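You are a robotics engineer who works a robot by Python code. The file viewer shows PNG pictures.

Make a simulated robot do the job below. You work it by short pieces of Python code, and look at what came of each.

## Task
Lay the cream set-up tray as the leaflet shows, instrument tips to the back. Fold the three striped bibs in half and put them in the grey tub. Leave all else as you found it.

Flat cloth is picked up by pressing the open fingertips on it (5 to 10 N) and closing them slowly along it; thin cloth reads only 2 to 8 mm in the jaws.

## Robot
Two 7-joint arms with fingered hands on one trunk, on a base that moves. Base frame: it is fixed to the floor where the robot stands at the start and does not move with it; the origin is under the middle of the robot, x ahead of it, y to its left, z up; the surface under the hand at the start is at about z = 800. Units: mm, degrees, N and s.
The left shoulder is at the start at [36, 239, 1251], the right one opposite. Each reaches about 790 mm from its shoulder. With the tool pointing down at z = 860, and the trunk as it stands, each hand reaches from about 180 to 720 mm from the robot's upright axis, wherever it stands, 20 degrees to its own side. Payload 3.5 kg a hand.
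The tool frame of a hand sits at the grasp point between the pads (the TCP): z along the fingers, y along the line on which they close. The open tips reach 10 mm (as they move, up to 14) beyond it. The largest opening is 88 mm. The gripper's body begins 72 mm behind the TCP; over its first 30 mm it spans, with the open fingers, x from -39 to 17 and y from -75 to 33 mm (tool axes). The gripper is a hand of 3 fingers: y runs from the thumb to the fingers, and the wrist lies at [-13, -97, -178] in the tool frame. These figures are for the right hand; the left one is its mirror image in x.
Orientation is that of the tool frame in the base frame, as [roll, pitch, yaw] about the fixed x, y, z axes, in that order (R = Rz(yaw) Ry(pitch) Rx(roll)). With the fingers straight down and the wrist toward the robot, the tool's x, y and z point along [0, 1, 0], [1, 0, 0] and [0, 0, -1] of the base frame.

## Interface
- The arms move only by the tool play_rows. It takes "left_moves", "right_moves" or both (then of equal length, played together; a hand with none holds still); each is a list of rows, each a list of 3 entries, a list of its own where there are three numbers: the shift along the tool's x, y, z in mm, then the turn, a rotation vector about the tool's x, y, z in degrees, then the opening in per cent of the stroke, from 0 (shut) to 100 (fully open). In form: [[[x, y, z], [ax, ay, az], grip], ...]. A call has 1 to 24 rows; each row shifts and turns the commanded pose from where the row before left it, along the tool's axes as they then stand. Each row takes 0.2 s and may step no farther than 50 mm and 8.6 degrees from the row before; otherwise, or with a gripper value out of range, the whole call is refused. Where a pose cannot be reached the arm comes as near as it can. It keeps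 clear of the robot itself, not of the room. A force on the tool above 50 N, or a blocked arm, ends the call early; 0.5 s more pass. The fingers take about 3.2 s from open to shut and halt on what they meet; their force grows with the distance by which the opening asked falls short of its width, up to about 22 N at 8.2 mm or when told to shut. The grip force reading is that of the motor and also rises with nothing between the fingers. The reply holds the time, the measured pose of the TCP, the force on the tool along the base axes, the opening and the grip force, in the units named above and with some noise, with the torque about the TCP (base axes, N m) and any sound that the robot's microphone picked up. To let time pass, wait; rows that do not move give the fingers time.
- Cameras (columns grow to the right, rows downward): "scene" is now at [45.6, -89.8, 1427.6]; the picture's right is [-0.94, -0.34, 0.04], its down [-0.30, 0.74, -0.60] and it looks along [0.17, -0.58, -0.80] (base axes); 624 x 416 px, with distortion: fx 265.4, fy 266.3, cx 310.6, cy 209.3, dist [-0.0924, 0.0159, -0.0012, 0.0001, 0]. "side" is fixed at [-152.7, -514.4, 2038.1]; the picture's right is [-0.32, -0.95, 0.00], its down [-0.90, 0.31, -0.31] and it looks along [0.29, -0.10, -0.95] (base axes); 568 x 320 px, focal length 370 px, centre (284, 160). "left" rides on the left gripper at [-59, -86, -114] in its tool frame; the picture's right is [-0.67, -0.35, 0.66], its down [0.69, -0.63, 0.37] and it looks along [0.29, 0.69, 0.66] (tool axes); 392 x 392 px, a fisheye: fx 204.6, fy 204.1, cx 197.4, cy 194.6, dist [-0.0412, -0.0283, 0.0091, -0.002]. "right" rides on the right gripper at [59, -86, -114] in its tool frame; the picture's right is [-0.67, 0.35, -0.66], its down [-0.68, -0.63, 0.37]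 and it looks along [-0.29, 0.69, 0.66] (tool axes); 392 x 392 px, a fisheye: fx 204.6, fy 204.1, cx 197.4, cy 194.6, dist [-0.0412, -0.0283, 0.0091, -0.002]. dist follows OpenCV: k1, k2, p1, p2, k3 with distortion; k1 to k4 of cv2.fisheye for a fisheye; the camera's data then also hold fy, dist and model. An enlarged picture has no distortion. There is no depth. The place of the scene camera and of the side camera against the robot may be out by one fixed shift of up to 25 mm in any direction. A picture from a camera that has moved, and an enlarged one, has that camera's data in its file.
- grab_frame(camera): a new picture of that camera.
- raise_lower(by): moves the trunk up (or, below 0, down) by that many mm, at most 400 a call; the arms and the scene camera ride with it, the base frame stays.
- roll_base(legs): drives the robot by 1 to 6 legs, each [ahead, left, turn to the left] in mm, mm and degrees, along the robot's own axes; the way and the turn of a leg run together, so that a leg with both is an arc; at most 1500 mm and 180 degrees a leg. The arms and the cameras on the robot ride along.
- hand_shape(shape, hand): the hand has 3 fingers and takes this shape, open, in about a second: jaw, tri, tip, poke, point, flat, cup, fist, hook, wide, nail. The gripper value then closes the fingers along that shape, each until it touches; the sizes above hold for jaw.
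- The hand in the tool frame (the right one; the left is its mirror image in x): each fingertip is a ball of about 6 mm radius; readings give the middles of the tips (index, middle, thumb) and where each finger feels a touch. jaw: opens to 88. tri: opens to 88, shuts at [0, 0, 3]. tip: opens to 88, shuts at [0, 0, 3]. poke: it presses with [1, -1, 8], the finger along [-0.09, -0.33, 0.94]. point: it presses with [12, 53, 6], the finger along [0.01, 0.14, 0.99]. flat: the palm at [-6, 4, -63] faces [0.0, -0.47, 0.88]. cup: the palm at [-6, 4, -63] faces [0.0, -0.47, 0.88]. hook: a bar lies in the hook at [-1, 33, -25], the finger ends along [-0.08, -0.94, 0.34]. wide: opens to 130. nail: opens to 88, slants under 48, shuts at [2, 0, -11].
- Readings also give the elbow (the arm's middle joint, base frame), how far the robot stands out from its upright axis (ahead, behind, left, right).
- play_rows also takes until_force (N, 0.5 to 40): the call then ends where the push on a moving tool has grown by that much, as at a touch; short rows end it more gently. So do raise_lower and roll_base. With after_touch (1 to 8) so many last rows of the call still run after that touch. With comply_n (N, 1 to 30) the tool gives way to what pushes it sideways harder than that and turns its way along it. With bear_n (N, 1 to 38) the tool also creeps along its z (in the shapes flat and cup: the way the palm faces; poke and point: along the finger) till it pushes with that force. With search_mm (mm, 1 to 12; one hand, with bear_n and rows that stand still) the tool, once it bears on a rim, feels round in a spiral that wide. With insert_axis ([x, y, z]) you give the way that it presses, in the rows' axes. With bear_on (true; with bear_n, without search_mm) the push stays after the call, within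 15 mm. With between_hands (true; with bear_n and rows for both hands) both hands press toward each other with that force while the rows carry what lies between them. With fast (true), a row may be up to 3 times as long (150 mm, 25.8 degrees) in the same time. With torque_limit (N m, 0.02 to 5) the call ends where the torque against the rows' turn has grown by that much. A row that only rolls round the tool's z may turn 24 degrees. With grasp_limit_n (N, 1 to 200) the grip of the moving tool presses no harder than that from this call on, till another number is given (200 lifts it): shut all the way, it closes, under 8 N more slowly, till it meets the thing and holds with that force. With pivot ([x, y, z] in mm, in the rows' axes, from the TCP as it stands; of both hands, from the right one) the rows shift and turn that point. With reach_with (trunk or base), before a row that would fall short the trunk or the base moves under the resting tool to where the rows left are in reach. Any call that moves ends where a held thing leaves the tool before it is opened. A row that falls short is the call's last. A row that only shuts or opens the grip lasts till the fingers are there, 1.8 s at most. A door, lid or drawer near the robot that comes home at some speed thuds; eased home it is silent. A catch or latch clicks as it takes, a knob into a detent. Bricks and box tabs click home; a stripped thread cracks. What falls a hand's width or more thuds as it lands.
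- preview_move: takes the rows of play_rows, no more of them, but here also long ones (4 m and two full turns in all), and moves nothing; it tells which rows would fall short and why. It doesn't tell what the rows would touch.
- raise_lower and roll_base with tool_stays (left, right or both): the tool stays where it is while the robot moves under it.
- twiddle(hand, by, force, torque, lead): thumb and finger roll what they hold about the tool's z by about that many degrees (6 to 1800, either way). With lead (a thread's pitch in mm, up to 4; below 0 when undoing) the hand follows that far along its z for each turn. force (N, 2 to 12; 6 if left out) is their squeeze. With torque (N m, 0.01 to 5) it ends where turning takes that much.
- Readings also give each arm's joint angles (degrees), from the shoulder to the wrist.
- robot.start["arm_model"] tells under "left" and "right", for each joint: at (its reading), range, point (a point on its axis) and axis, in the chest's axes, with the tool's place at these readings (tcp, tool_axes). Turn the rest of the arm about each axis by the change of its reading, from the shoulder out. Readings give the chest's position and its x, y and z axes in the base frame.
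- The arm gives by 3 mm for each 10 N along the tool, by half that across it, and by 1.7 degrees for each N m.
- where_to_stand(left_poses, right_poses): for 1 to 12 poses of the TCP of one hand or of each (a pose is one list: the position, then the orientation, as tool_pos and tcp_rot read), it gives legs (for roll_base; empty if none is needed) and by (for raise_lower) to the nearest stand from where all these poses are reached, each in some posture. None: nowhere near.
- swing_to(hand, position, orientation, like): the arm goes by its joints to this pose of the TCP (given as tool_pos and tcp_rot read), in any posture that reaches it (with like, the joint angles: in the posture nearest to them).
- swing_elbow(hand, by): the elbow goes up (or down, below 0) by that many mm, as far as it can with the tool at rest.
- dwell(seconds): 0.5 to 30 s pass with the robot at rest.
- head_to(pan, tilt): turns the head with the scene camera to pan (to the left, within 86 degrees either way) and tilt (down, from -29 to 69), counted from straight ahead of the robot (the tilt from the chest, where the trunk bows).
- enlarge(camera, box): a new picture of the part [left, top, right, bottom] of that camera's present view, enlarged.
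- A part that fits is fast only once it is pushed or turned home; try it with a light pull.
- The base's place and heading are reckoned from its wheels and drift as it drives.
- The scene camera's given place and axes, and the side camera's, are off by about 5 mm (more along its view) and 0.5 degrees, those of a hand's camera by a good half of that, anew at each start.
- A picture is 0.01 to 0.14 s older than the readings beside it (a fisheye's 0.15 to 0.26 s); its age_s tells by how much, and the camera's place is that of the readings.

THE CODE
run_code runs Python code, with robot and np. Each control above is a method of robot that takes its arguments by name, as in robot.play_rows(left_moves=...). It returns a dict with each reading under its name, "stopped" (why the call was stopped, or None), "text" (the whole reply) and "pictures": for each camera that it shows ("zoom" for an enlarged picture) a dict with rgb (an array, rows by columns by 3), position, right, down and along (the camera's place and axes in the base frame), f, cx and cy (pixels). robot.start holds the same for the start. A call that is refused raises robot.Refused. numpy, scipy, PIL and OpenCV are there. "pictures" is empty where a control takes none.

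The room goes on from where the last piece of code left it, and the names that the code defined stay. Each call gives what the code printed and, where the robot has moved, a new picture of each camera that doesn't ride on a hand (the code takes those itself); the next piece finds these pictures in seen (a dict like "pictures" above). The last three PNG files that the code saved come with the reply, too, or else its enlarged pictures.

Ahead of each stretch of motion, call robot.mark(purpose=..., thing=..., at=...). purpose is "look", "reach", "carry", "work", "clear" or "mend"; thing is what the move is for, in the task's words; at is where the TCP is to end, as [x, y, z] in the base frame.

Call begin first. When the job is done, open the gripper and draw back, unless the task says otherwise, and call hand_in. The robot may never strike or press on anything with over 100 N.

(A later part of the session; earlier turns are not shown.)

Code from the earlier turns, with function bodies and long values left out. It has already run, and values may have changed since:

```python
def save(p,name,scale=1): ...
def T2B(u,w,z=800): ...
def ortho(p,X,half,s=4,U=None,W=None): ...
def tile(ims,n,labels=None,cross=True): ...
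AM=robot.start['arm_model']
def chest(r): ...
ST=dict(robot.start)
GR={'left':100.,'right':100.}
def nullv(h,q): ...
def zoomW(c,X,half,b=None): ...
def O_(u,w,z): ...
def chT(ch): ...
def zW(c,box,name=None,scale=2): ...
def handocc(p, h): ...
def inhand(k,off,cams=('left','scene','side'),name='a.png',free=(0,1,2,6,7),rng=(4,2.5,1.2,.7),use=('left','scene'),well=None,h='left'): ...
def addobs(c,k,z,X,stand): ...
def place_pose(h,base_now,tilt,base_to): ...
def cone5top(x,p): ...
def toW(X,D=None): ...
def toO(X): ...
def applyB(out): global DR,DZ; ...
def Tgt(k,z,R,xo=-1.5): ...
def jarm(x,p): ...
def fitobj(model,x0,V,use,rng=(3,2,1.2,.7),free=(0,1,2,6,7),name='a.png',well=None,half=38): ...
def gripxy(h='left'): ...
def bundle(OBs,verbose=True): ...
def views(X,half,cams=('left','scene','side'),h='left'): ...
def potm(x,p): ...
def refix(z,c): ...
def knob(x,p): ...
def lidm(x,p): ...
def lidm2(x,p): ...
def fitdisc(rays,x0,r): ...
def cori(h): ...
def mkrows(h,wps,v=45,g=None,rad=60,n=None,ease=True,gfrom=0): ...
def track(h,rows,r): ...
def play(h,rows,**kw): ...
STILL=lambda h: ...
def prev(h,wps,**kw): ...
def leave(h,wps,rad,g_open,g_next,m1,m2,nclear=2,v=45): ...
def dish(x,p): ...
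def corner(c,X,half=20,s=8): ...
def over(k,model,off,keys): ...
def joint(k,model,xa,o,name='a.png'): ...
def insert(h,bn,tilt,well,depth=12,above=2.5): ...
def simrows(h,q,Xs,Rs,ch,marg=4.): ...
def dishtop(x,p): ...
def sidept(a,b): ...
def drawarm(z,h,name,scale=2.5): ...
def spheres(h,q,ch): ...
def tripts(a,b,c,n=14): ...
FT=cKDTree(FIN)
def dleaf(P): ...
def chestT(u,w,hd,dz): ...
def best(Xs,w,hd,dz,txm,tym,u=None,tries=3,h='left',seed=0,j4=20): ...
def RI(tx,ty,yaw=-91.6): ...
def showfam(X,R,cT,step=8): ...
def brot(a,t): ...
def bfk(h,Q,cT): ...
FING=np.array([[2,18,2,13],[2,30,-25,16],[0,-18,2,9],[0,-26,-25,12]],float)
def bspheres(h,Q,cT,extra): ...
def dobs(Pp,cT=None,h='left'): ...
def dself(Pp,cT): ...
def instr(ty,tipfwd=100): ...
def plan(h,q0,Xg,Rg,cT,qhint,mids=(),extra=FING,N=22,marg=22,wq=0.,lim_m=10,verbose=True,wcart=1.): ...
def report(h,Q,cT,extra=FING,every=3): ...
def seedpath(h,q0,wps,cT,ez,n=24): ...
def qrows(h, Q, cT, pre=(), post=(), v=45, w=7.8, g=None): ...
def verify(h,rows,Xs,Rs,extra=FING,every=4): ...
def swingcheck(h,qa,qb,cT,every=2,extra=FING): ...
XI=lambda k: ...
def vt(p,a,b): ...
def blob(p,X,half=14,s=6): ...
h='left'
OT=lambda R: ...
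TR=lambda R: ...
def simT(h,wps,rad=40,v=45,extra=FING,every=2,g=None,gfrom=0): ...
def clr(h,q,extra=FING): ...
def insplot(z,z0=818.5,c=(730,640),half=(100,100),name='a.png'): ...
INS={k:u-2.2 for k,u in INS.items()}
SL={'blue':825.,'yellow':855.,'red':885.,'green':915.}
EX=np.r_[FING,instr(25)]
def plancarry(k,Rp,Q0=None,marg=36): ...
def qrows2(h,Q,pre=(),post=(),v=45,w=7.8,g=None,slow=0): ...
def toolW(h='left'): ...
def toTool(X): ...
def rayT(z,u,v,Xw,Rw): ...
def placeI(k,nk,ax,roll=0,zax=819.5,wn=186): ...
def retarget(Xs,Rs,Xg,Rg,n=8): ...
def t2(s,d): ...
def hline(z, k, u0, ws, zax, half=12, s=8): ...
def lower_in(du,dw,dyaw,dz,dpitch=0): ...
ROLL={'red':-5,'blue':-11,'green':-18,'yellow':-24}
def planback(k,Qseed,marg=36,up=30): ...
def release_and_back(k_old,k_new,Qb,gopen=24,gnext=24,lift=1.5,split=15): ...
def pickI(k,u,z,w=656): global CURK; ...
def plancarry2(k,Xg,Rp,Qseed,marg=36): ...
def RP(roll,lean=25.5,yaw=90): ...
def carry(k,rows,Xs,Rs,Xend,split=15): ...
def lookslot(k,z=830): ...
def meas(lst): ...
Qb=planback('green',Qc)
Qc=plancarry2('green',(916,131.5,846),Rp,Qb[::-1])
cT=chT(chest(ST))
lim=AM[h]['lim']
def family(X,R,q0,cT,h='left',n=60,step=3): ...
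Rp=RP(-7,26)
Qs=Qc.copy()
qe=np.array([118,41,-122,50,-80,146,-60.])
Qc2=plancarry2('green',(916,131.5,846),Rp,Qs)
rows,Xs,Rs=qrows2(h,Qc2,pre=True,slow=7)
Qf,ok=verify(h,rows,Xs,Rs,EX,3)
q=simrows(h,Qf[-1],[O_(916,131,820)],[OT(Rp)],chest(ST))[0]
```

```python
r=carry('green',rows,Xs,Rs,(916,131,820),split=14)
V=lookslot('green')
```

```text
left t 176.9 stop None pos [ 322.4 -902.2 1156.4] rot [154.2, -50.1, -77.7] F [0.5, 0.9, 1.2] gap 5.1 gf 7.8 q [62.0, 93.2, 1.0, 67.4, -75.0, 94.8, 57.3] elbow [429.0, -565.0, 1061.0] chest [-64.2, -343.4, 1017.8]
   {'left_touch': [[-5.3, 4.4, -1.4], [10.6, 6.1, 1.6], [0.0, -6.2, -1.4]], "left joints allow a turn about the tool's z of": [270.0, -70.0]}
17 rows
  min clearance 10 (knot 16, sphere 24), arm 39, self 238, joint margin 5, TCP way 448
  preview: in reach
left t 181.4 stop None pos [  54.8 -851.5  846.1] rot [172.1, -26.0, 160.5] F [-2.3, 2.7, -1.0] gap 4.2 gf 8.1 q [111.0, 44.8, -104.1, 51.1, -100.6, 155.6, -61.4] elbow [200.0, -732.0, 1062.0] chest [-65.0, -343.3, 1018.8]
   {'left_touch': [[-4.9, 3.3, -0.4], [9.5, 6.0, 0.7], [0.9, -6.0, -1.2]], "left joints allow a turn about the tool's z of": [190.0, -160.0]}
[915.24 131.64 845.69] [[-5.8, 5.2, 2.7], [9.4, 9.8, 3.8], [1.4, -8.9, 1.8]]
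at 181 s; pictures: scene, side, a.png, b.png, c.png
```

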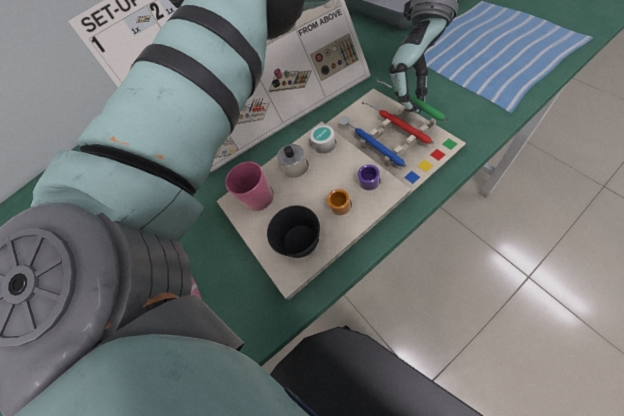

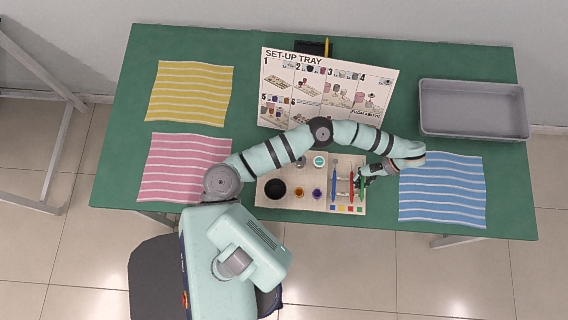

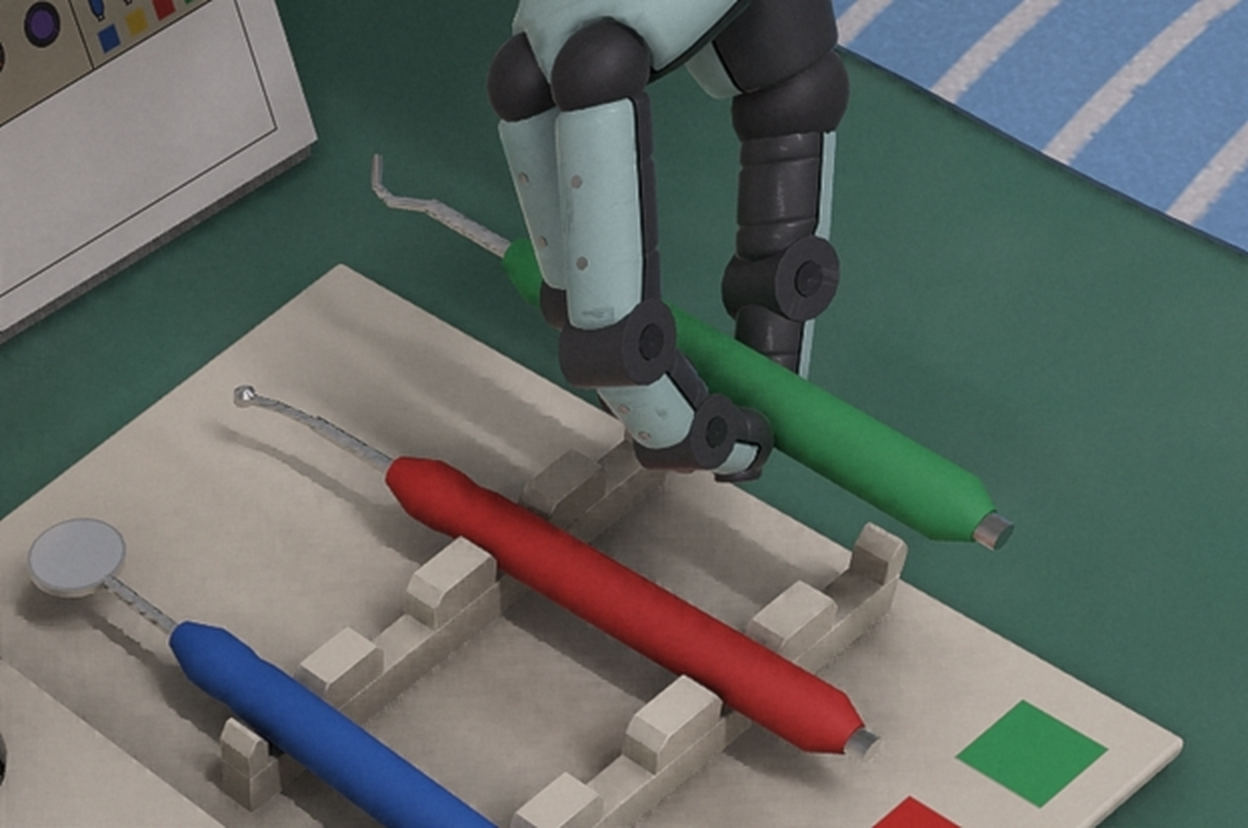

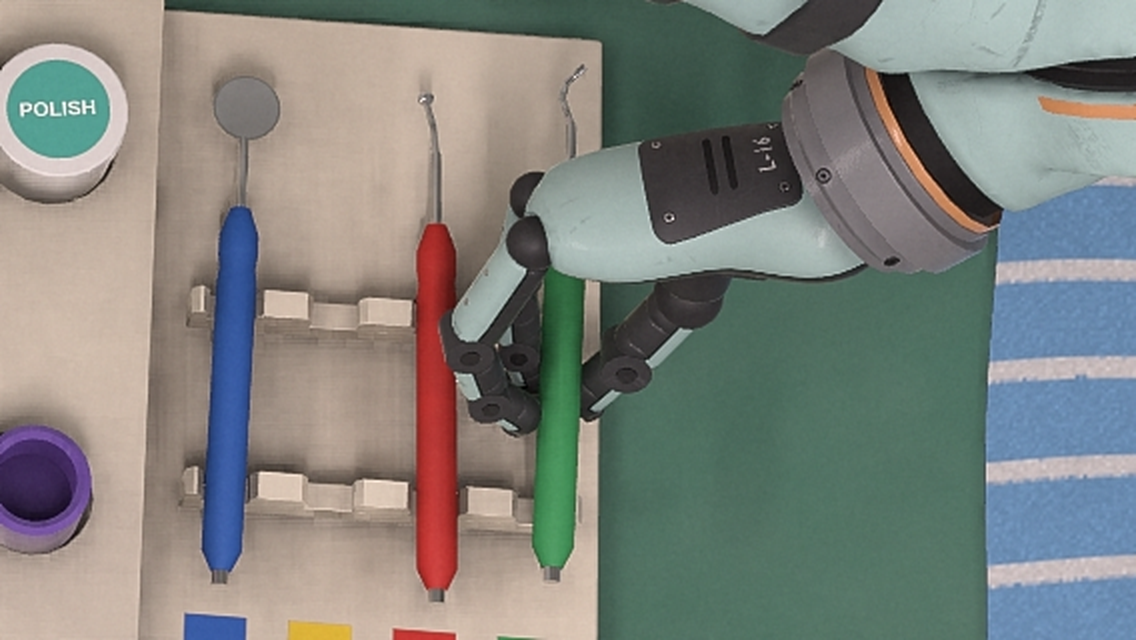

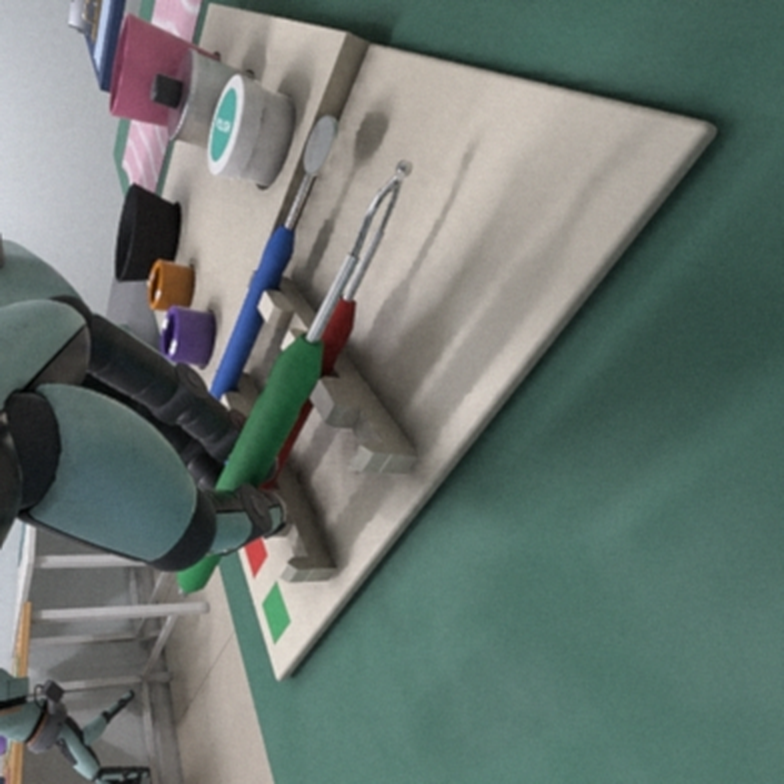

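```python
Xw,Rw=toolW()
M=meas([('butt',(1000,534),(551,576)),('knee',(432,205),(571,123)),('redbutt',(869,745),(436,597)),('mPIP',(649,342),(470,358)),('mDIP',(715,431),(490,409)),('thIP',(810,277),(627,375))])
zc=(M['butt'][2]*.6+M['knee'][2]*.4)
L=hline(V['side'],'green',915,range(88,165,8),zc,half=9); print(L.round(1).T)
for k in('red','blue'): print(hline(V['side'],k,SL[k],[88,96,110,170,178],819.6).round(1).T)
for k in('f2','f3','b1'): pass
tile([ortho(V['side'],T2B(870,128,821.7),(70,45),7)],1,cross=True).save('a.png')
```

```text
butt [913.1  74.7 847.2] [51.7  2.3 24. ] [0.6, 0.6]
knee [917.3 208.3 846.9] [-68.1  -1.9 -35.2] [0.6, 0.6]
redbutt [885.7  71.8 820.4] [41.  26.2 52.2] [0.6, 0.6]
mPIP [883.8 128.  878.5] [ 16.   35.3 -24.1] [0.2, 0.2]
mDIP [893.2 118.9 858.2] [15.7 23.4 -3.1] [0.3, 0.3]
thIP [931.4 131.6 858.4] [  6.5 -14.5 -13.1] [0.3, 0.3]
[[ 88.   96.  104.  112.  120.  128.  136.  144.  152.  160. ]
 [913.6 913.8 914.  914.2 914.9 914.6 915.1 915.1 915.5 915.6]
 [ 10.6  10.9  10.8  10.8   9.6  10.9  10.8  10.8  10.8  10.8]]
[[ 88.   96.  110.  170.  178. ]
 [885.6 885.4 885.1 883.7 883.6]
 [ 11.4  11.6  11.4  11.1   9. ]]
[[ 88.   96.  110.  170.  178. ]
 [824.1 824.2 824.6 825.8 825.8]
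 [ 10.8  11.   11.   10.8   8.9]]
at 181 s; pictures: a.png
```

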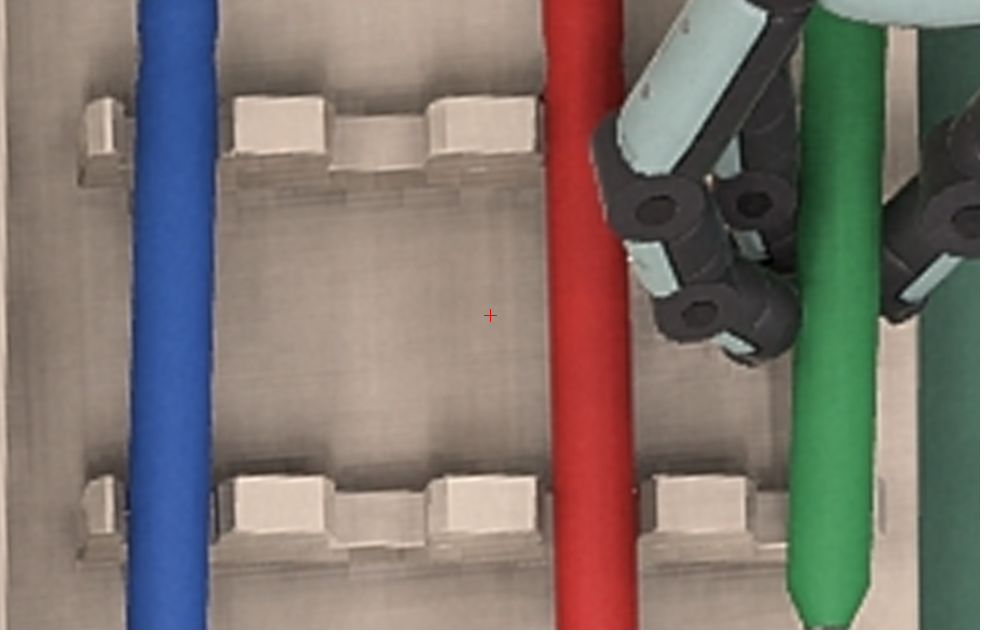

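```python
r=lower_in(.4,-2,1.5,-24.8)
V=lookslot('green',820)
print(hline(V['side'],'green',915,range(88,165,8),821.7,half=9).round(1).T, hline(V['scene'],'green',915,range(84,100,4),821.7).round(1).T)
ROLL['yellow']=-22
Qb=planback('yellow',Qc2,marg=34)
rows,Xs,Rs=qrows2(h,Qb,pre=True,g=24,slow=8)
Qf,ok=verify(h,rows,Xs,Rs,FING,0)
q=simrows(h,Qf[-1],[O_(INS['yellow'],656,822)],[OT(RI(ROLL['yellow'],25))],chest(ST))[0]; print(q.round(),clr(h,q))
```

```text
left t 183.0 stop None pos [  52.3 -851.1  821.4] rot [172.0, -25.9, 161.9] F [-1.6, 1.8, -0.1] gap 4.2 gf 8.6 q [107.2, 44.2, -100.6, 50.6, -99.3, 151.0, -56.1] elbow [202.0, -733.0, 1044.0] chest [-65.2, -343.4, 1018.8]
   {'left_touch': [[-4.8, 4.1, -0.8], [10.2, 5.9, 1.3], [0.1, -5.8, -0.8]], "left joints allow a turn about the tool's z of": [190.0, -160.0]}
[915.64 129.64 820.89] [915.84 129.18 820.99] [[-4.8, 4.1, -0.8], [10.2, 5.9, 1.3], [0.1, -5.8, -0.8]]
[[ 88.   96.  104.  112.  120.  128.  136.  144.  152. ]
 [915.4 915.4 915.6 915.6 915.9 915.6 915.8 915.7 915.8]
 [ 10.6  10.6  10.9  10.8  10.   11.   10.9  10.9  10.8]] [[ 84.   88.   92.   96. ]
 [916.  915.9 916.  915.9]
 [ 14.5  14.6  14.8  14.5]]
cost 620 it 13
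  0 tcp [916. 129. 851.] yaw 91 z [-0.1 -0.4 -0.9] q [ 111.   45. -103.   51. -100.  155.  -59.] E [ 750.  222. 1061.] clr 14(#24) self 238
  3 tcp [927. 104. 948.] yaw 105 z [ 0.1  0.  -1. ] q [ 122.   47.  -92.   64. -109.  151.  -17.] E [ 740.  211. 1124.] clr 107(#22) self 228
  6 tcp [ 943.  107. 1010.] yaw 130 z [ 0.3  0.1 -0.9] q [ 118.   54.  -70.   70. -110.  138.   21.] E [ 718.  244. 1122.] clr 144(#0) self 247
  9 tcp [ 949.  169. 1061.] yaw 160 z [ 0.5 -0.  -0.9] q [ 104.   67.  -45.   75. -100.  119.   47.] E [ 666.  306. 1087.] clr 111(#6) self 277
  12 tcp [ 916.  288. 1099.] yaw -178 z [ 0.7 -0.1 -0.7] q [ 82.  82. -22.  74. -84. 102.  58.] E [ 577.  355. 1056.] clr 49(#7) self 312
  15 tcp [ 848.  427. 1115.] yaw -155 z [ 0.7  0.  -0.7] q [ 54.  96.  -2.  65. -68.  92.  63.] E [ 490.  367. 1063.] clr 34(#24) self 333
  18 tcp [ 777.  553. 1090.] yaw -128 z [ 0.6  0.2 -0.8] q [ 27. 100.  18.  49. -67.  88.  68.] E [ 456.  364. 1067.] clr 37(#10) self 340
  21 tcp [ 731.  636. 1002.] yaw -103 z [ 0.5  0.3 -0.8] q [ 13.  92.  30.  45. -73.  76.  80.] E [ 437.  368. 1023.] clr 35(#10) self 348
  24 tcp [775. 653. 848.] yaw -92 z [ 0.4  0.4 -0.8] q [ 18.  79.  16.  55. -83.  48.  98.] E [448. 365. 950.] clr 6(#24) self 342
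  min clearance 6 (knot 24, sphere 24), arm 24, self 228, joint margin 9, TCP way 978
33 rows
  min clearance -7 (knot 0, sphere 22), arm 23, self 228, joint margin 9, TCP way 1000
  preview: in reach
[ 20.  81.   4.  52. -68.  42.  92.] [136. 138. 133. 135. 129. 111.  65.  45.  29.  24.  34.  55.  63.  67.  68.  32.  45.  56.  20.  55.  33.  13. -10.  14. -20.  -4.]
at 183 s; pictures: scene, side, a.png, b.png, c.png
```

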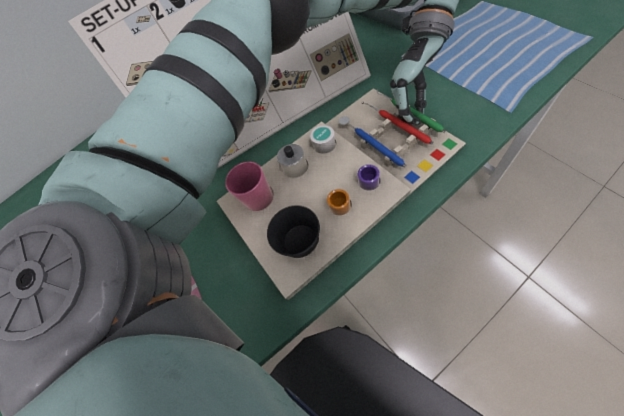

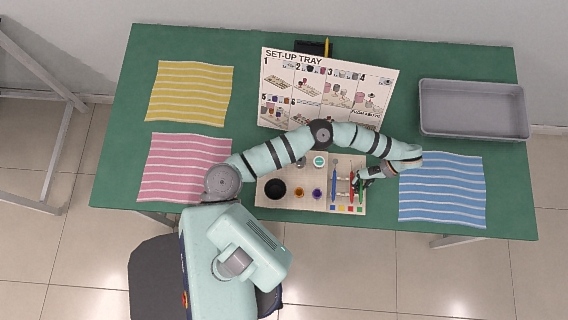

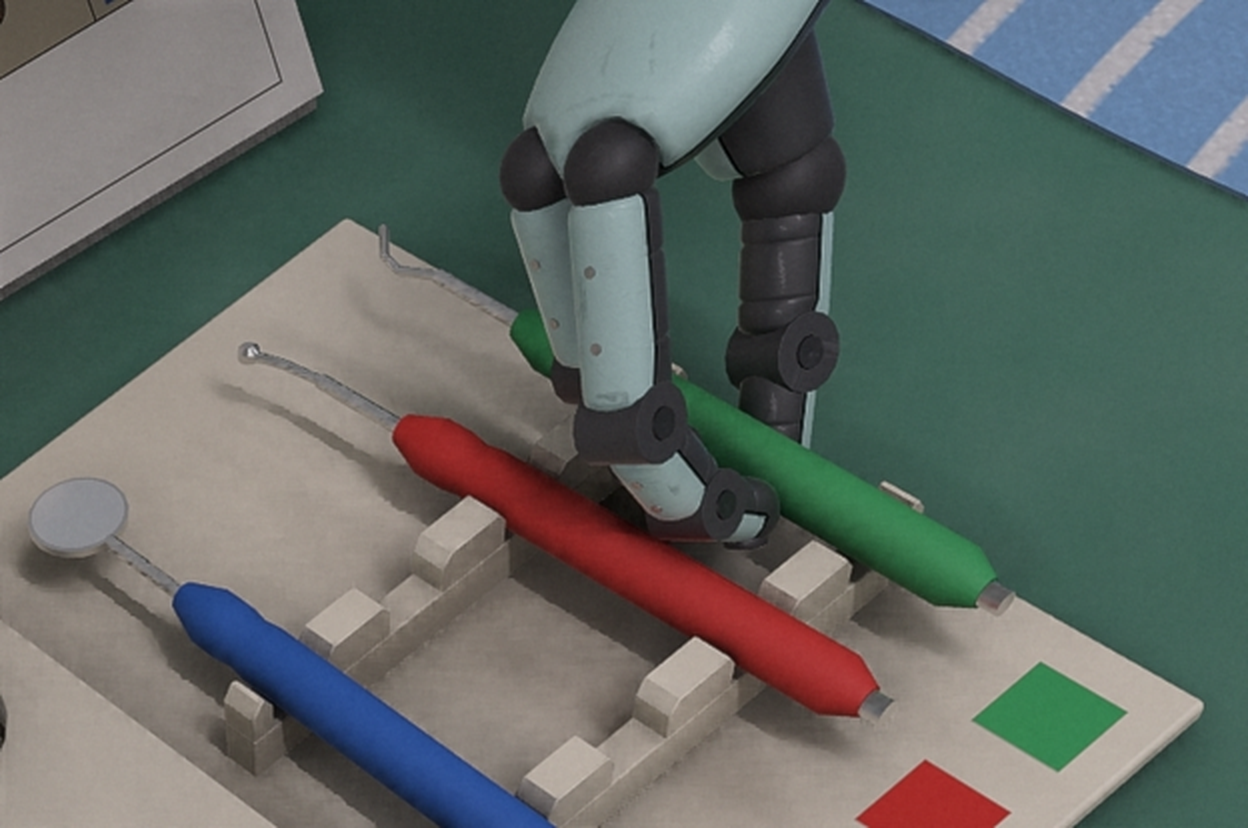

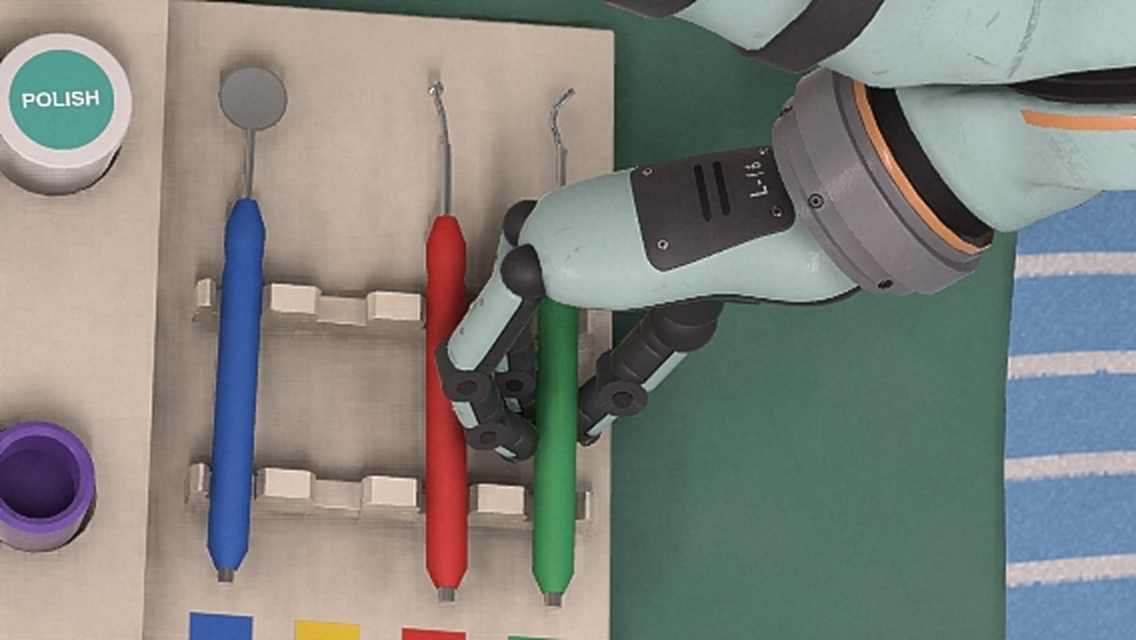

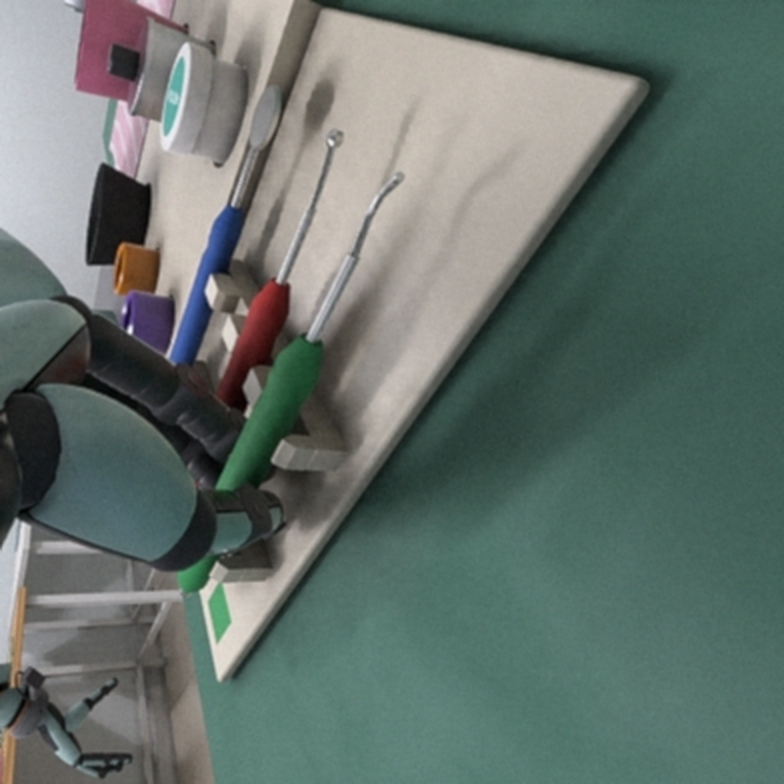

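```python
cT=chT(chest(ST))
for lean in(12,18,25):
  for roll in(-16,-20,-24):
    s=''
    for z in(848,822):
        F=family((INS['yellow'],656,z),RI(roll,lean),[20,79,12,53,-78,46,95],cT,n=15)
        Pp,rad,_,_,_,_=bspheres(h,F,cT,FING); cc=(dobs(Pp)-rad); c=cc[:,:15].min(1); i=c.argmax()
        ok=F[c>c.max()-6]
        s+=' z%d best %s clr %.0f cam %.0f J5 range %.0f..%.0f |'%(z,F[i].round(),c[i],cc[i,18],ok[:,4].min(),ok[:,4].max())
    print(lean,roll,s)
for lean in(12,18,25):
    F=family((856,131,846),RP(-6,lean),[97,57,-76,74,-108,148,-38],cT,n=15); m=np.minimum(F-lim[:,0],lim[:,1]-F).min(1)
    print(lean,[(F[i].round().tolist(),m[i].round()) for i in(len(F)//2,m.argmax())])
Pp,rad,_,_,_,_=bspheres(h,np.array([q]),cT,FING); print(Pp[0,8:11].round(),dleaf(Pp[0,8:11]),FT.query(Pp[0,8:11])[0])
```

```text
12 -16  z848 best [ 53.  78.   1.  23. -99.  77.  80.] clr -22 cam 78 J5 range -110..-55 | z822 best [ 54.  80. -21.  20. -75.  72.  77.] clr -21 cam 53 J5 range -92..-54 |
12 -20  z848 best [ 48.  82. -12.  25. -76.  71.  79.] clr -13 cam 70 J5 range -102..-51 | z822 best [ 49.  80. -15.  22. -71.  70.  76.] clr -13 cam 44 J5 range -88..-50 |
12 -24  z848 best [ 44.  82. -12.  27. -66.  68.  77.] clr -4 cam 62 J5 range -94..-47 | z822 best [ 46.  80. -15.  23. -63.  68.  73.] clr -5 cam 36 J5 range -83..-47 |
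18 -16  z848 best [ 37.  86. -11.  40. -71.  58.  90.] clr 2 cam 66 J5 range -104..-51 | z822 best [ 36.  81.  -5.  39. -77.  58.  89.] clr 3 cam 44 J5 range -108..-50 |
18 -20  z848 best [ 32.  84.  -4.  41. -70.  57.  89.] clr 11 cam 61 J5 range -97..-47 | z822 best [ 32.  82.  -6.  40. -67.  55.  86.] clr 11 cam 35 J5 range -101..-46 |
18 -24  z848 best [ 29.  82.   1.  42. -67.  55.  86.] clr 18 cam 53 J5 range -92..-43 | z822 best [ 30.  81.  -2.  40. -62.  53.  82.] clr 18 cam 27 J5 range -94..-42 |
25 -16  z848 best [  27.   75.   19.   52. -104.   59.   99.] clr 10 cam 53 J5 range -115..-64 | z822 best [ 26.  77.  12.  51. -93.  52.  98.] clr 16 cam 32 J5 range -109..-64 |
25 -20  z848 best [ 23.  78.  15.  53. -89.  51.  98.] clr 17 cam 50 J5 range -111..-52 | z822 best [ 23.  75.  15.  52. -89.  50.  96.] clr 22 cam 24 J5 range -104..-52 |
25 -24  z848 best [ 20.  78.  15.  53. -80.  47.  95.] clr 24 cam 42 J5 range -104..-42 | z822 best [ 21.  75.  14.  52. -79.  46.  92.] clr 28 cam 16 J5 range -98..-42 |
12 [([102.0, 56.0, -81.0, 80.0, -114.0, 151.0, -31.0], np.float64(13.0)), ([117.0, 55.0, -107.0, 80.0, -88.0, 131.0, -26.0], np.float64(33.0))]
18 [([100.0, 57.0, -79.0, 79.0, -111.0, 150.0, -34.0], np.float64(14.0)), ([116.0, 57.0, -106.0, 79.0, -86.0, 132.0, -30.0], np.float64(32.0))]
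25 [([97.0, 58.0, -77.0, 77.0, -108.0, 150.0, -38.0], np.float64(14.0)), ([114.0, 58.0, -105.0, 77.0, -83.0, 132.0, -35.0], np.float64(32.0))]
[[491. 449. 947.]
 [514. 474. 946.]
 [538. 500. 945.]] [66.03 60.76 71.18] [149.22 129.35 111.53]
at 183 s; pictures: none, as the robot has not moved
```

```python
r=release_and_back('green','yellow',Qb,gopen=19,gnext=24,lift=0,split=17)
zl=zoomW('left',T2B(780,625,820),(30,45,5)); save(zl,'b.png',2); insplot(zl)
save(zoomW('scene',T2B(870,150,815),(70,90,10)),'c.png',2)
print(hline(zl,'yellow',779,[612,620,645,655,665],818.5,half=16))
```

```text
left t 184.5 stop None pos [  52.1 -851.5  822.1] rot [171.8, -25.9, 162.1] F [-3.5, -2.4, 2.7] gap 17.1 gf 0.1 q [107.3, 44.1, -100.9, 50.4, -99.4, 151.4, -56.5] elbow [201.0, -734.0, 1044.0] chest [-65.6, -343.7, 1018.8]
   {'left_mean force': [-2.18, 0.31, 0.51], 'left_touch': [[-6.9, 26.1, -5.1], [6.1, 30.2, 0.0], None], 'right_mean force': [0.74, 0.18, -1.11], "left joints allow a turn about the tool's z of": [190.0, -160.0]}
left t 188.5 stop None pos [ 141.  -908.3 1084.2] rot [178.9, -37.1, -118.9] F [-0.1, 1.5, 1.2] gap 20.3 gf 0.1 q [95.2, 79.3, -38.5, 76.0, -84.0, 104.4, 54.6] elbow [368.0, -645.0, 1079.0] chest [-64.8, -343.1, 1018.8]
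   {"left joints allow a turn about the tool's z of": [270.0, -70.0]}
16 rows
  min clearance 2 (knot 15, sphere 9), arm 2, self 308, joint margin 32, TCP way 624
  preview: in reach
halt 1.8991163664166422
code116:6: RuntimeWarning: invalid value encountered in divide
  im=ortho(z,T2B(u0,w,zax),(half,1.5),s).astype(float).mean(0); ch=im/im.sum(1,keepdims=True); c=np.array(COL[k],float); c/=c.sum()
[]
at 189 s; pictures: scene, side, b.png, a.png, c.png
```

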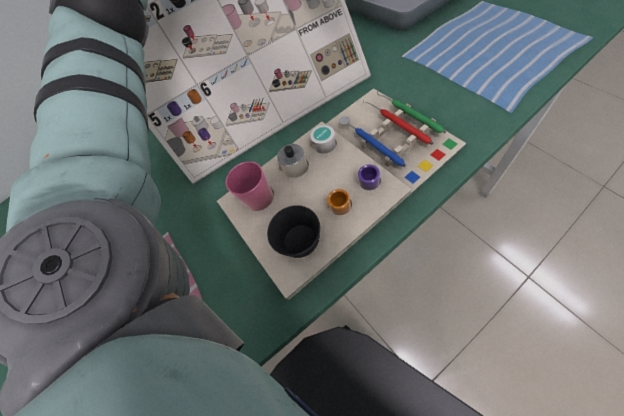

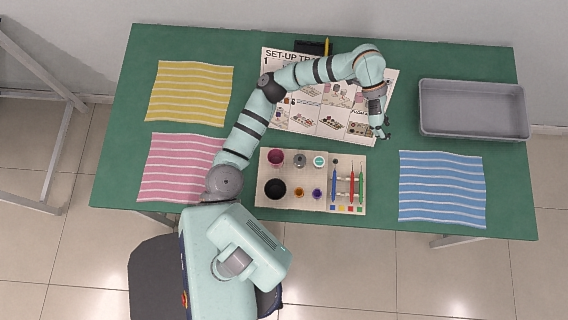

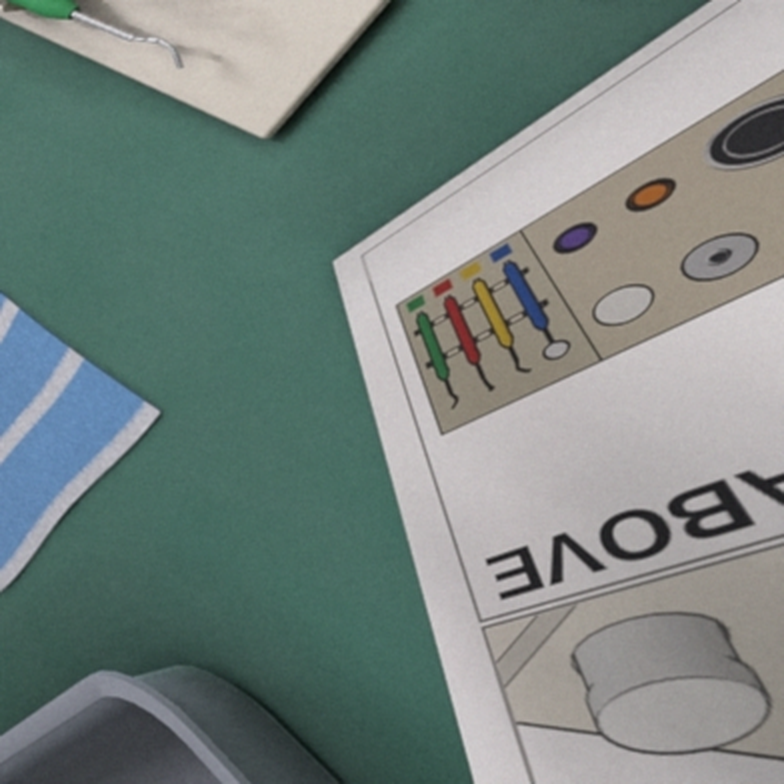

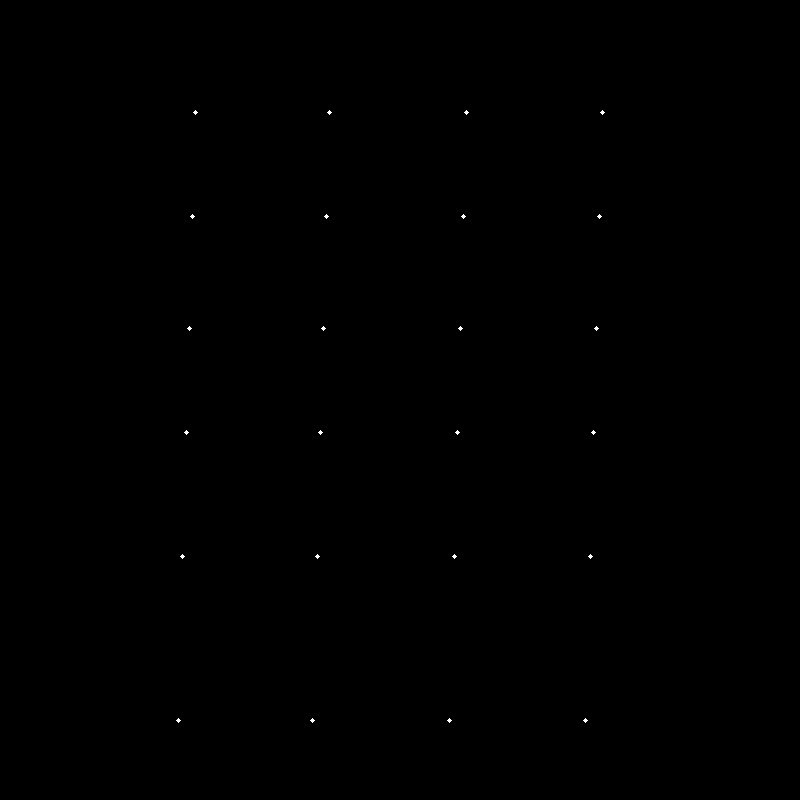

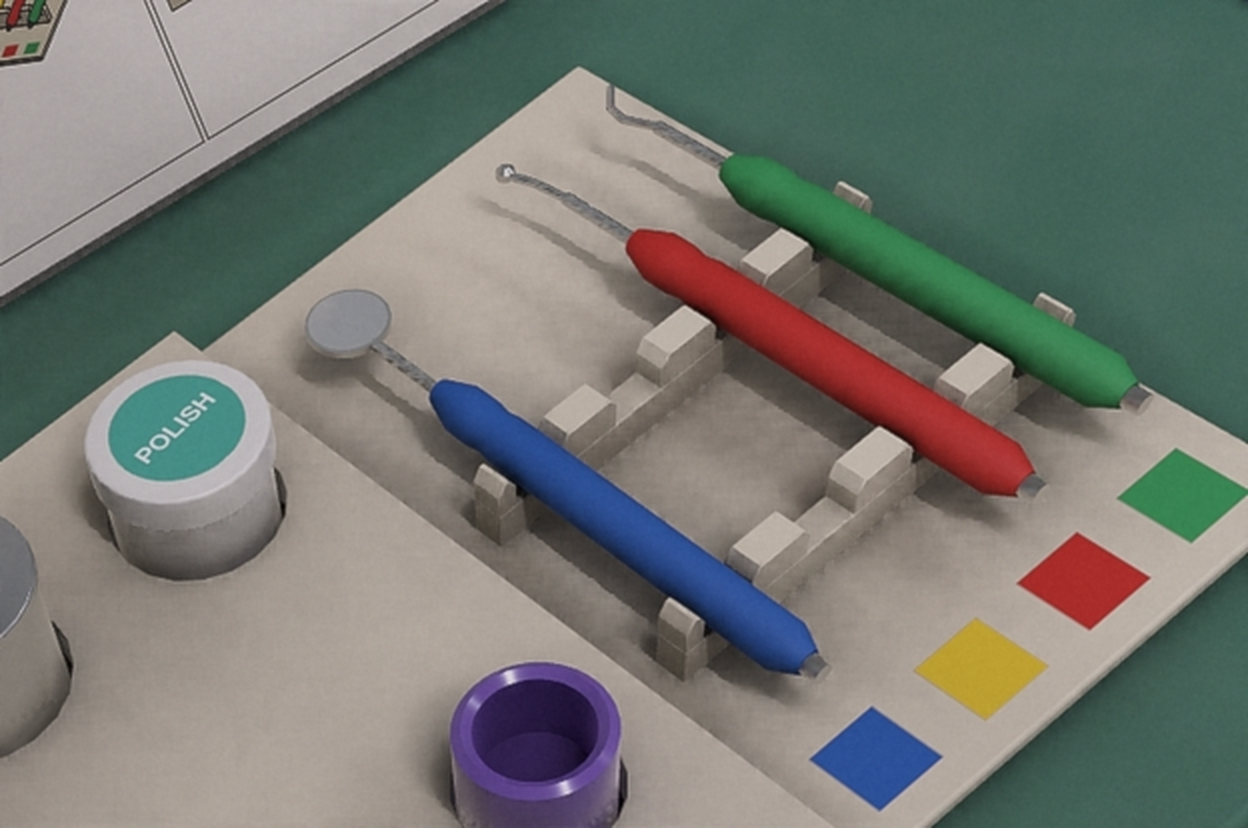

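```python
cT=chT(chest(ST)); q0=np.array(ST[h+'_joint angles'])
i0=np.argmin(np.linalg.norm(Qb-q0,axis=1)); print(i0,Qb[i0].round())
Xg=np.array([INS['yellow']-3,654,847.]); Rg=RI(-22,25.5); qh=np.array([21,76,17,53,-88,50,97.])
Qb2=plan(h,q0,Xg,Rg,cT,qh,mids=list(Qb[i0+2:-2]),extra=FING,N=18,marg=36,wq=.8)
rows,Xs,Rs=qrows2(h,Qb2,g=24)
Qf,ok=verify(h,rows,Xs,Rs,FING,2)
q=simrows(h,Qf[-1],[O_(INS['yellow'],656,822)],[OT(Rg)],chest(ST))[0]; print(q.round(),clr(h,q))
def sens(Qf,Xs,Rs,extra=FING):
    for d in(-10,-5,5,10):
        Qd=np.array([simrows(h,qq+nullv(h,qq)*d*np.sign(nullv(h,qq)[2]),[x],[R],chest(ST))[0] for qq,x,R in zip(Qf,Xs,Rs)])
        Pp,rad,_,_,_,_=bspheres(h,Qd,chT(chest(ST)),extra); print(d,(dobs(Pp)-rad)[:,:15].min(1).round())
sens(Qf,Xs,Rs)
```

```text
11 [ 90.  77. -29.  75. -89. 107.  56.]
cost 493 it 11
  0 tcp [ 932.  236. 1086.] yaw 173 z [ 0.6 -0.1 -0.8] q [ 95.  79. -38.  76. -84. 104.  55.] E [ 605.  342. 1078.] clr 74(#7) self 301
  3 tcp [ 921.  306. 1132.] yaw -176 z [ 0.8 -0.1 -0.6] q [ 74.  88. -18.  77. -64.  82.  59.] E [ 542.  364. 1055.] clr 43(#7) self 321
  6 tcp [ 876.  392. 1159.] yaw -163 z [ 0.9  0.  -0.5] q [ 49.  99.   1.  74. -50.  72.  60.] E [ 478.  366. 1069.] clr 49(#8) self 335
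  9 tcp [ 829.  481. 1152.] yaw -145 z [ 0.8  0.2 -0.6] q [ 27. 102.  20.  63. -57.  76.  66.] E [ 454.  362. 1080.] clr 55(#18) self 338
  12 tcp [ 771.  568. 1104.] yaw -125 z [ 0.7  0.3 -0.7] q [ 13.  96.  38.  55. -72.  79.  74.] E [ 438.  366. 1050.] clr 39(#10) self 345
  15 tcp [ 731.  636. 1006.] yaw -104 z [ 0.6  0.4 -0.7] q [  8.  86.  42.  53. -77.  69.  84.] E [420. 366. 998.] clr 38(#11) self 350
  18 tcp [776. 654. 847.] yaw -92 z [ 0.4  0.4 -0.8] q [ 20.  77.  18.  55. -88.  49.  98.] E [451. 363. 942.] clr 5(#24) self 340
  min clearance 5 (knot 18, sphere 24), arm 23, self 301, joint margin 44, TCP way 701
19 rows
  0 tcp [ 934.  240. 1090.] yaw 175 z [ 0.6 -0.1 -0.8] q [ 93.  80. -36.  76. -82. 101.  56.] E [ 600.  345. 1074.] clr 69(#7) self 303
  2 tcp [ 931.  276. 1115.] yaw -180 z [ 0.8 -0.1 -0.6] q [ 82.  85. -26.  77. -71.  89.  58.] E [ 568.  358. 1060.] clr 50(#7) self 314
  4 tcp [ 908.  334. 1144.] yaw -172 z [ 0.9 -0.1 -0.5] q [ 65.  92. -12.  77. -57.  76.  60.] E [ 518.  367. 1056.] clr 40(#7) self 328
  6 tcp [ 866.  411. 1159.] yaw -159 z [ 0.9  0.1 -0.5] q [ 42. 102.   3.  72. -46.  71.  60.] E [ 466.  362. 1081.] clr 52(#18) self 336
  8 tcp [ 825.  488. 1149.] yaw -144 z [ 0.8  0.2 -0.6] q [ 22. 103.  24.  62. -55.  75.  66.] E [ 450.  360. 1084.] clr 54(#18) self 337
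  10 tcp [ 780.  556. 1114.] yaw -128 z [ 0.7  0.3 -0.7] q [ 13.  98.  37.  56. -69.  78.  73.] E [ 439.  364. 1058.] clr 43(#10) self 344
  12 tcp [ 742.  611. 1055.] yaw -113 z [ 0.6  0.3 -0.7] q [  7.  91.  43.  53. -75.  75.  79.] E [ 425.  366. 1024.] clr 37(#11) self 350
  14 tcp [732. 646. 975.] yaw -100 z [ 0.5  0.4 -0.8] q [  8.  84.  38.  54. -77.  65.  86.] E [420. 366. 987.] clr 41(#11) self 350
  16 tcp [756. 656. 890.] yaw -92 z [ 0.4  0.4 -0.8] q [ 14.  80.  25.  55. -81.  53.  94.] E [435. 365. 958.] clr 35(#10) self 345
  18 tcp [776. 654. 847.] yaw -92 z [ 0.4  0.4 -0.8] q [ 19.  78.  17.  55. -85.  48.  98.] E [450. 364. 946.] clr 5(#24) self 341
  min clearance 5 (knot 18, sphere 24), arm 23, self 303, joint margin 42, TCP way 694
  preview: in reach
[ 22.  75.  15.  52. -85.  47.  95.] [136. 134. 126. 122. 109.  96.  57.  40.  27.  25.  37.  58.  59.  64.  67.  32.  45.  55.  19.  54.  33.  13. -10.  14. -20.  -4.]
-10 [75. 65. 56. 50. 48. 54. 67. 55. 51. 45. 36. 31. 40. 39. 41. 42. 35. 28. 23.]
-5 [72. 62. 53. 46. 44. 50. 62. 59. 55. 49. 39. 34. 38. 38. 41. 42. 35. 28. 23.]
5 [67. 57. 48. 40. 37. 43. 53. 67. 62. 54. 45. 40. 35. 36. 41. 41. 35. 28. 23.]
10 [64. 55. 45. 37. 33. 39. 48. 70. 65. 57. 48. 43. 33. 35. 41. 40. 35. 27. 23.]
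at 189 s; pictures: scene, side
```

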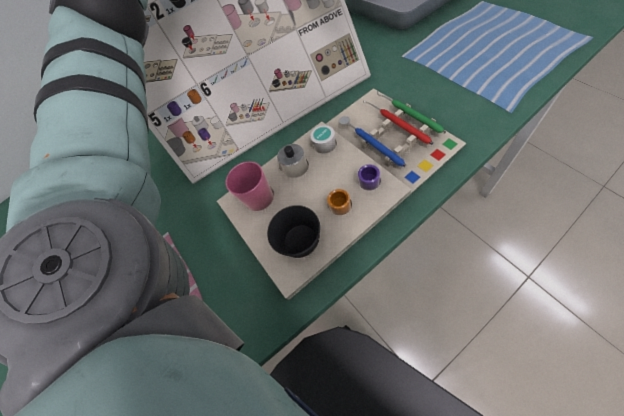

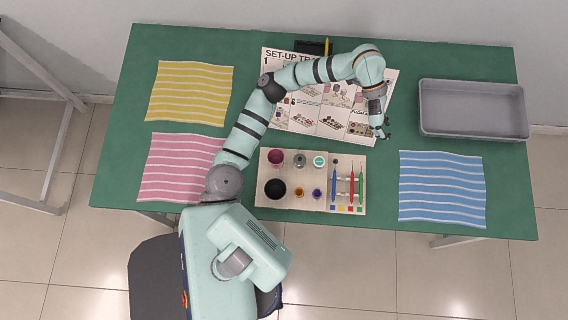

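```python
def sens2(Qf,Xs,Rs,idx=(0,6,10),ds=(-6,6),extra=FING):
    ch=chest(ST); worst=1e9
    for i in idx:
        for d in ds:
            v=nullv(h,Qf[i]); Qd=simrows(h,Qf[i]+v*d*np.sign(v[2]),Xs[i:],Rs[i:],ch)
            Pp,rad,_,_,_,_=bspheres(h,Qd,chT(ch),extra); c=(dobs(Pp)-rad)[:,:15].min(1); print(i,d,c.min().round(),c.argmin()+i,Qd[-1].round()); worst=min(worst,c.min())
    return worst
sens2(Qf,Xs,Rs)
```

```text
0 -6 -2.0 18 [ 48. 102. -64.  57.   6.  32.  60.]
0 6 23.0 18 [ 20.  76.  19.  55. -89.  50.  98.]
6 -6 23.0 18 [ 19.  78.  16.  55. -85.  48.  98.]
6 6 23.0 18 [ 19.  77.  17.  55. -86.  48.  98.]
10 -6 23.0 18 [ 20.  76.  20.  55. -90.  50.  98.]
10 6 23.0 18 [ 18.  80.  14.  55. -80.  46.  98.]
at 189 s; pictures: none, as the robot has not moved
```

```python
def planJ2(*a,cap=103,**k):
    old=AM['left']['lim'][1,1]; AM['left']['lim'][1,1]=cap
    try: return plan(*a,**k)
    finally: AM['left']['lim'][1,1]=old
Qb3=planJ2(h,q0,Xg,Rg,cT,qh,mids=list(Qb2[1:-1]),extra=FING,N=18,marg=36,wq=.8,cap=102)
rows,Xs,Rs=qrows2(h,Qb3,g=24)
Qf,ok=verify(h,rows,Xs,Rs,FING,2)
sens2(Qf,Xs,Rs,idx=(0,5,9),ds=(-10,-6,6,10))
```

```text
cost 502 it 11
  0 tcp [ 932.  236. 1086.] yaw 173 z [ 0.6 -0.1 -0.8] q [ 95.  79. -38.  76. -84. 104.  55.] E [ 605.  342. 1078.] clr 74(#7) self 301
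  3 tcp [ 924.  284. 1156.] yaw -179 z [ 0.9 -0.1 -0.5] q [ 75.  87. -15.  79. -64.  79.  60.] E [ 549.  363. 1053.] clr 45(#7) self 320
  6 tcp [ 882.  357. 1201.] yaw -172 z [ 1.  -0.  -0.3] q [ 49.  92.  10.  79. -52.  66.  61.] E [ 493.  370. 1043.] clr 39(#7) self 335
  9 tcp [ 825.  452. 1205.] yaw -157 z [ 0.9  0.2 -0.3] q [ 28.  93.  35.  72. -60.  69.  68.] E [ 456.  369. 1035.] clr 36(#9) self 344
  12 tcp [ 767.  558. 1146.] yaw -132 z [ 0.8  0.3 -0.5] q [ 14.  90.  49.  61. -72.  73.  75.] E [ 432.  368. 1023.] clr 37(#10) self 349
  15 tcp [ 735.  635. 1022.] yaw -106 z [ 0.6  0.4 -0.7] q [  8.  84.  45.  56. -77.  66.  84.] E [419. 366. 988.] clr 38(#11) self 350
  18 tcp [776. 654. 847.] yaw -92 z [ 0.4  0.4 -0.8] q [ 20.  77.  18.  55. -88.  49.  98.] E [451. 363. 942.] clr 5(#24) self 340
  min clearance 5 (knot 18, sphere 24), arm 23, self 301, joint margin 9, TCP way 765
21 rows
  0 tcp [ 935.  238. 1092.] yaw 174 z [ 0.6 -0.1 -0.8] q [ 93.  80. -36.  76. -82. 101.  56.] E [ 601.  344. 1074.] clr 70(#7) self 302
  2 tcp [ 934.  259. 1127.] yaw 178 z [ 0.8 -0.1 -0.6] q [ 84.  83. -25.  78. -72.  88.  58.] E [ 574.  356. 1062.] clr 55(#7) self 312
  4 tcp [ 919.  295. 1166.] yaw -178 z [ 0.9 -0.1 -0.4] q [ 70.  88. -12.  80. -60.  75.  60.] E [ 537.  365. 1051.] clr 43(#7) self 323
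  6 tcp [ 881.  358. 1201.] yaw -172 z [ 1.  -0.  -0.3] q [ 47.  94.  10.  79. -48.  65.  60.] E [ 486.  369. 1049.] clr 43(#8) self 336
  8 tcp [ 835.  434. 1207.] yaw -160 z [ 0.9  0.1 -0.3] q [ 26.  95.  33.  73. -53.  66.  65.] E [ 454.  368. 1045.] clr 42(#9) self 343
  10 tcp [ 794.  508. 1182.] yaw -145 z [ 0.9  0.3 -0.4] q [ 15.  93.  45.  66. -62.  70.  71.] E [ 436.  367. 1037.] clr 41(#10) self 347
  12 tcp [ 760.  572. 1132.] yaw -128 z [ 0.8  0.3 -0.5] q [  8.  91.  50.  60. -69.  71.  76.] E [ 424.  366. 1025.] clr 37(#18) self 350
  14 tcp [ 739.  620. 1060.] yaw -112 z [ 0.7  0.4 -0.6] q [  5.  87.  47.  56. -71.  67.  81.] E [ 415.  365. 1005.] clr 38(#11) self 351
  16 tcp [737. 647. 977.] yaw -99 z [ 0.6  0.4 -0.7] q [  7.  83.  38.  55. -73.  60.  87.] E [417. 365. 982.] clr 42(#11) self 350
  18 tcp [758. 656. 891.] yaw -92 z [ 0.4  0.4 -0.8] q [ 13.  81.  24.  55. -77.  51.  94.] E [433. 365. 961.] clr 35(#10) self 346
  20 tcp [776. 654. 847.] yaw -92 z [ 0.4  0.4 -0.8] q [ 18.  79.  14.  55. -81.  46.  98.] E [448. 365. 952.] clr 5(#24) self 342
  min clearance 5 (knot 20, sphere 24), arm 23, self 302, joint margin 52, TCP way 758
  preview: in reach
0 -10 23.0 20 [ 17.  83.   8.  55. -70.  42.  96.]
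0 -6 23.0 20 [ 17.  82.  10.  55. -73.  43.  97.]
0 6 23.0 20 [ 20.  76.  19.  55. -90.  50.  98.]
0 10 22.0 20 [ 21.  74.  23.  55. -96.  53.  98.]
5 -10 23.0 20 [ 17.  82.  10.  55. -75.  44.  97.]
5 -6 23.0 20 [ 18.  81.  12.  55. -77.  45.  98.]
5 6 23.0 20 [ 19.  78.  17.  55. -85.  48.  98.]
5 10 23.0 20 [ 20.  77.  18.  55. -88.  49.  98.]
9 -10 23.0 20 [ 20.  76.  19.  55. -89.  50.  98.]
9 -6 23.0 20 [ 19.  78.  17.  55. -86.  48.  98.]
9 6 23.0 20 [ 18.  81.  11.  55. -76.  44.  97.]
9 10 23.0 20 [ 17.  82.   9.  55. -73.  43.  97.]
at 189 s; pictures: scene, side
```

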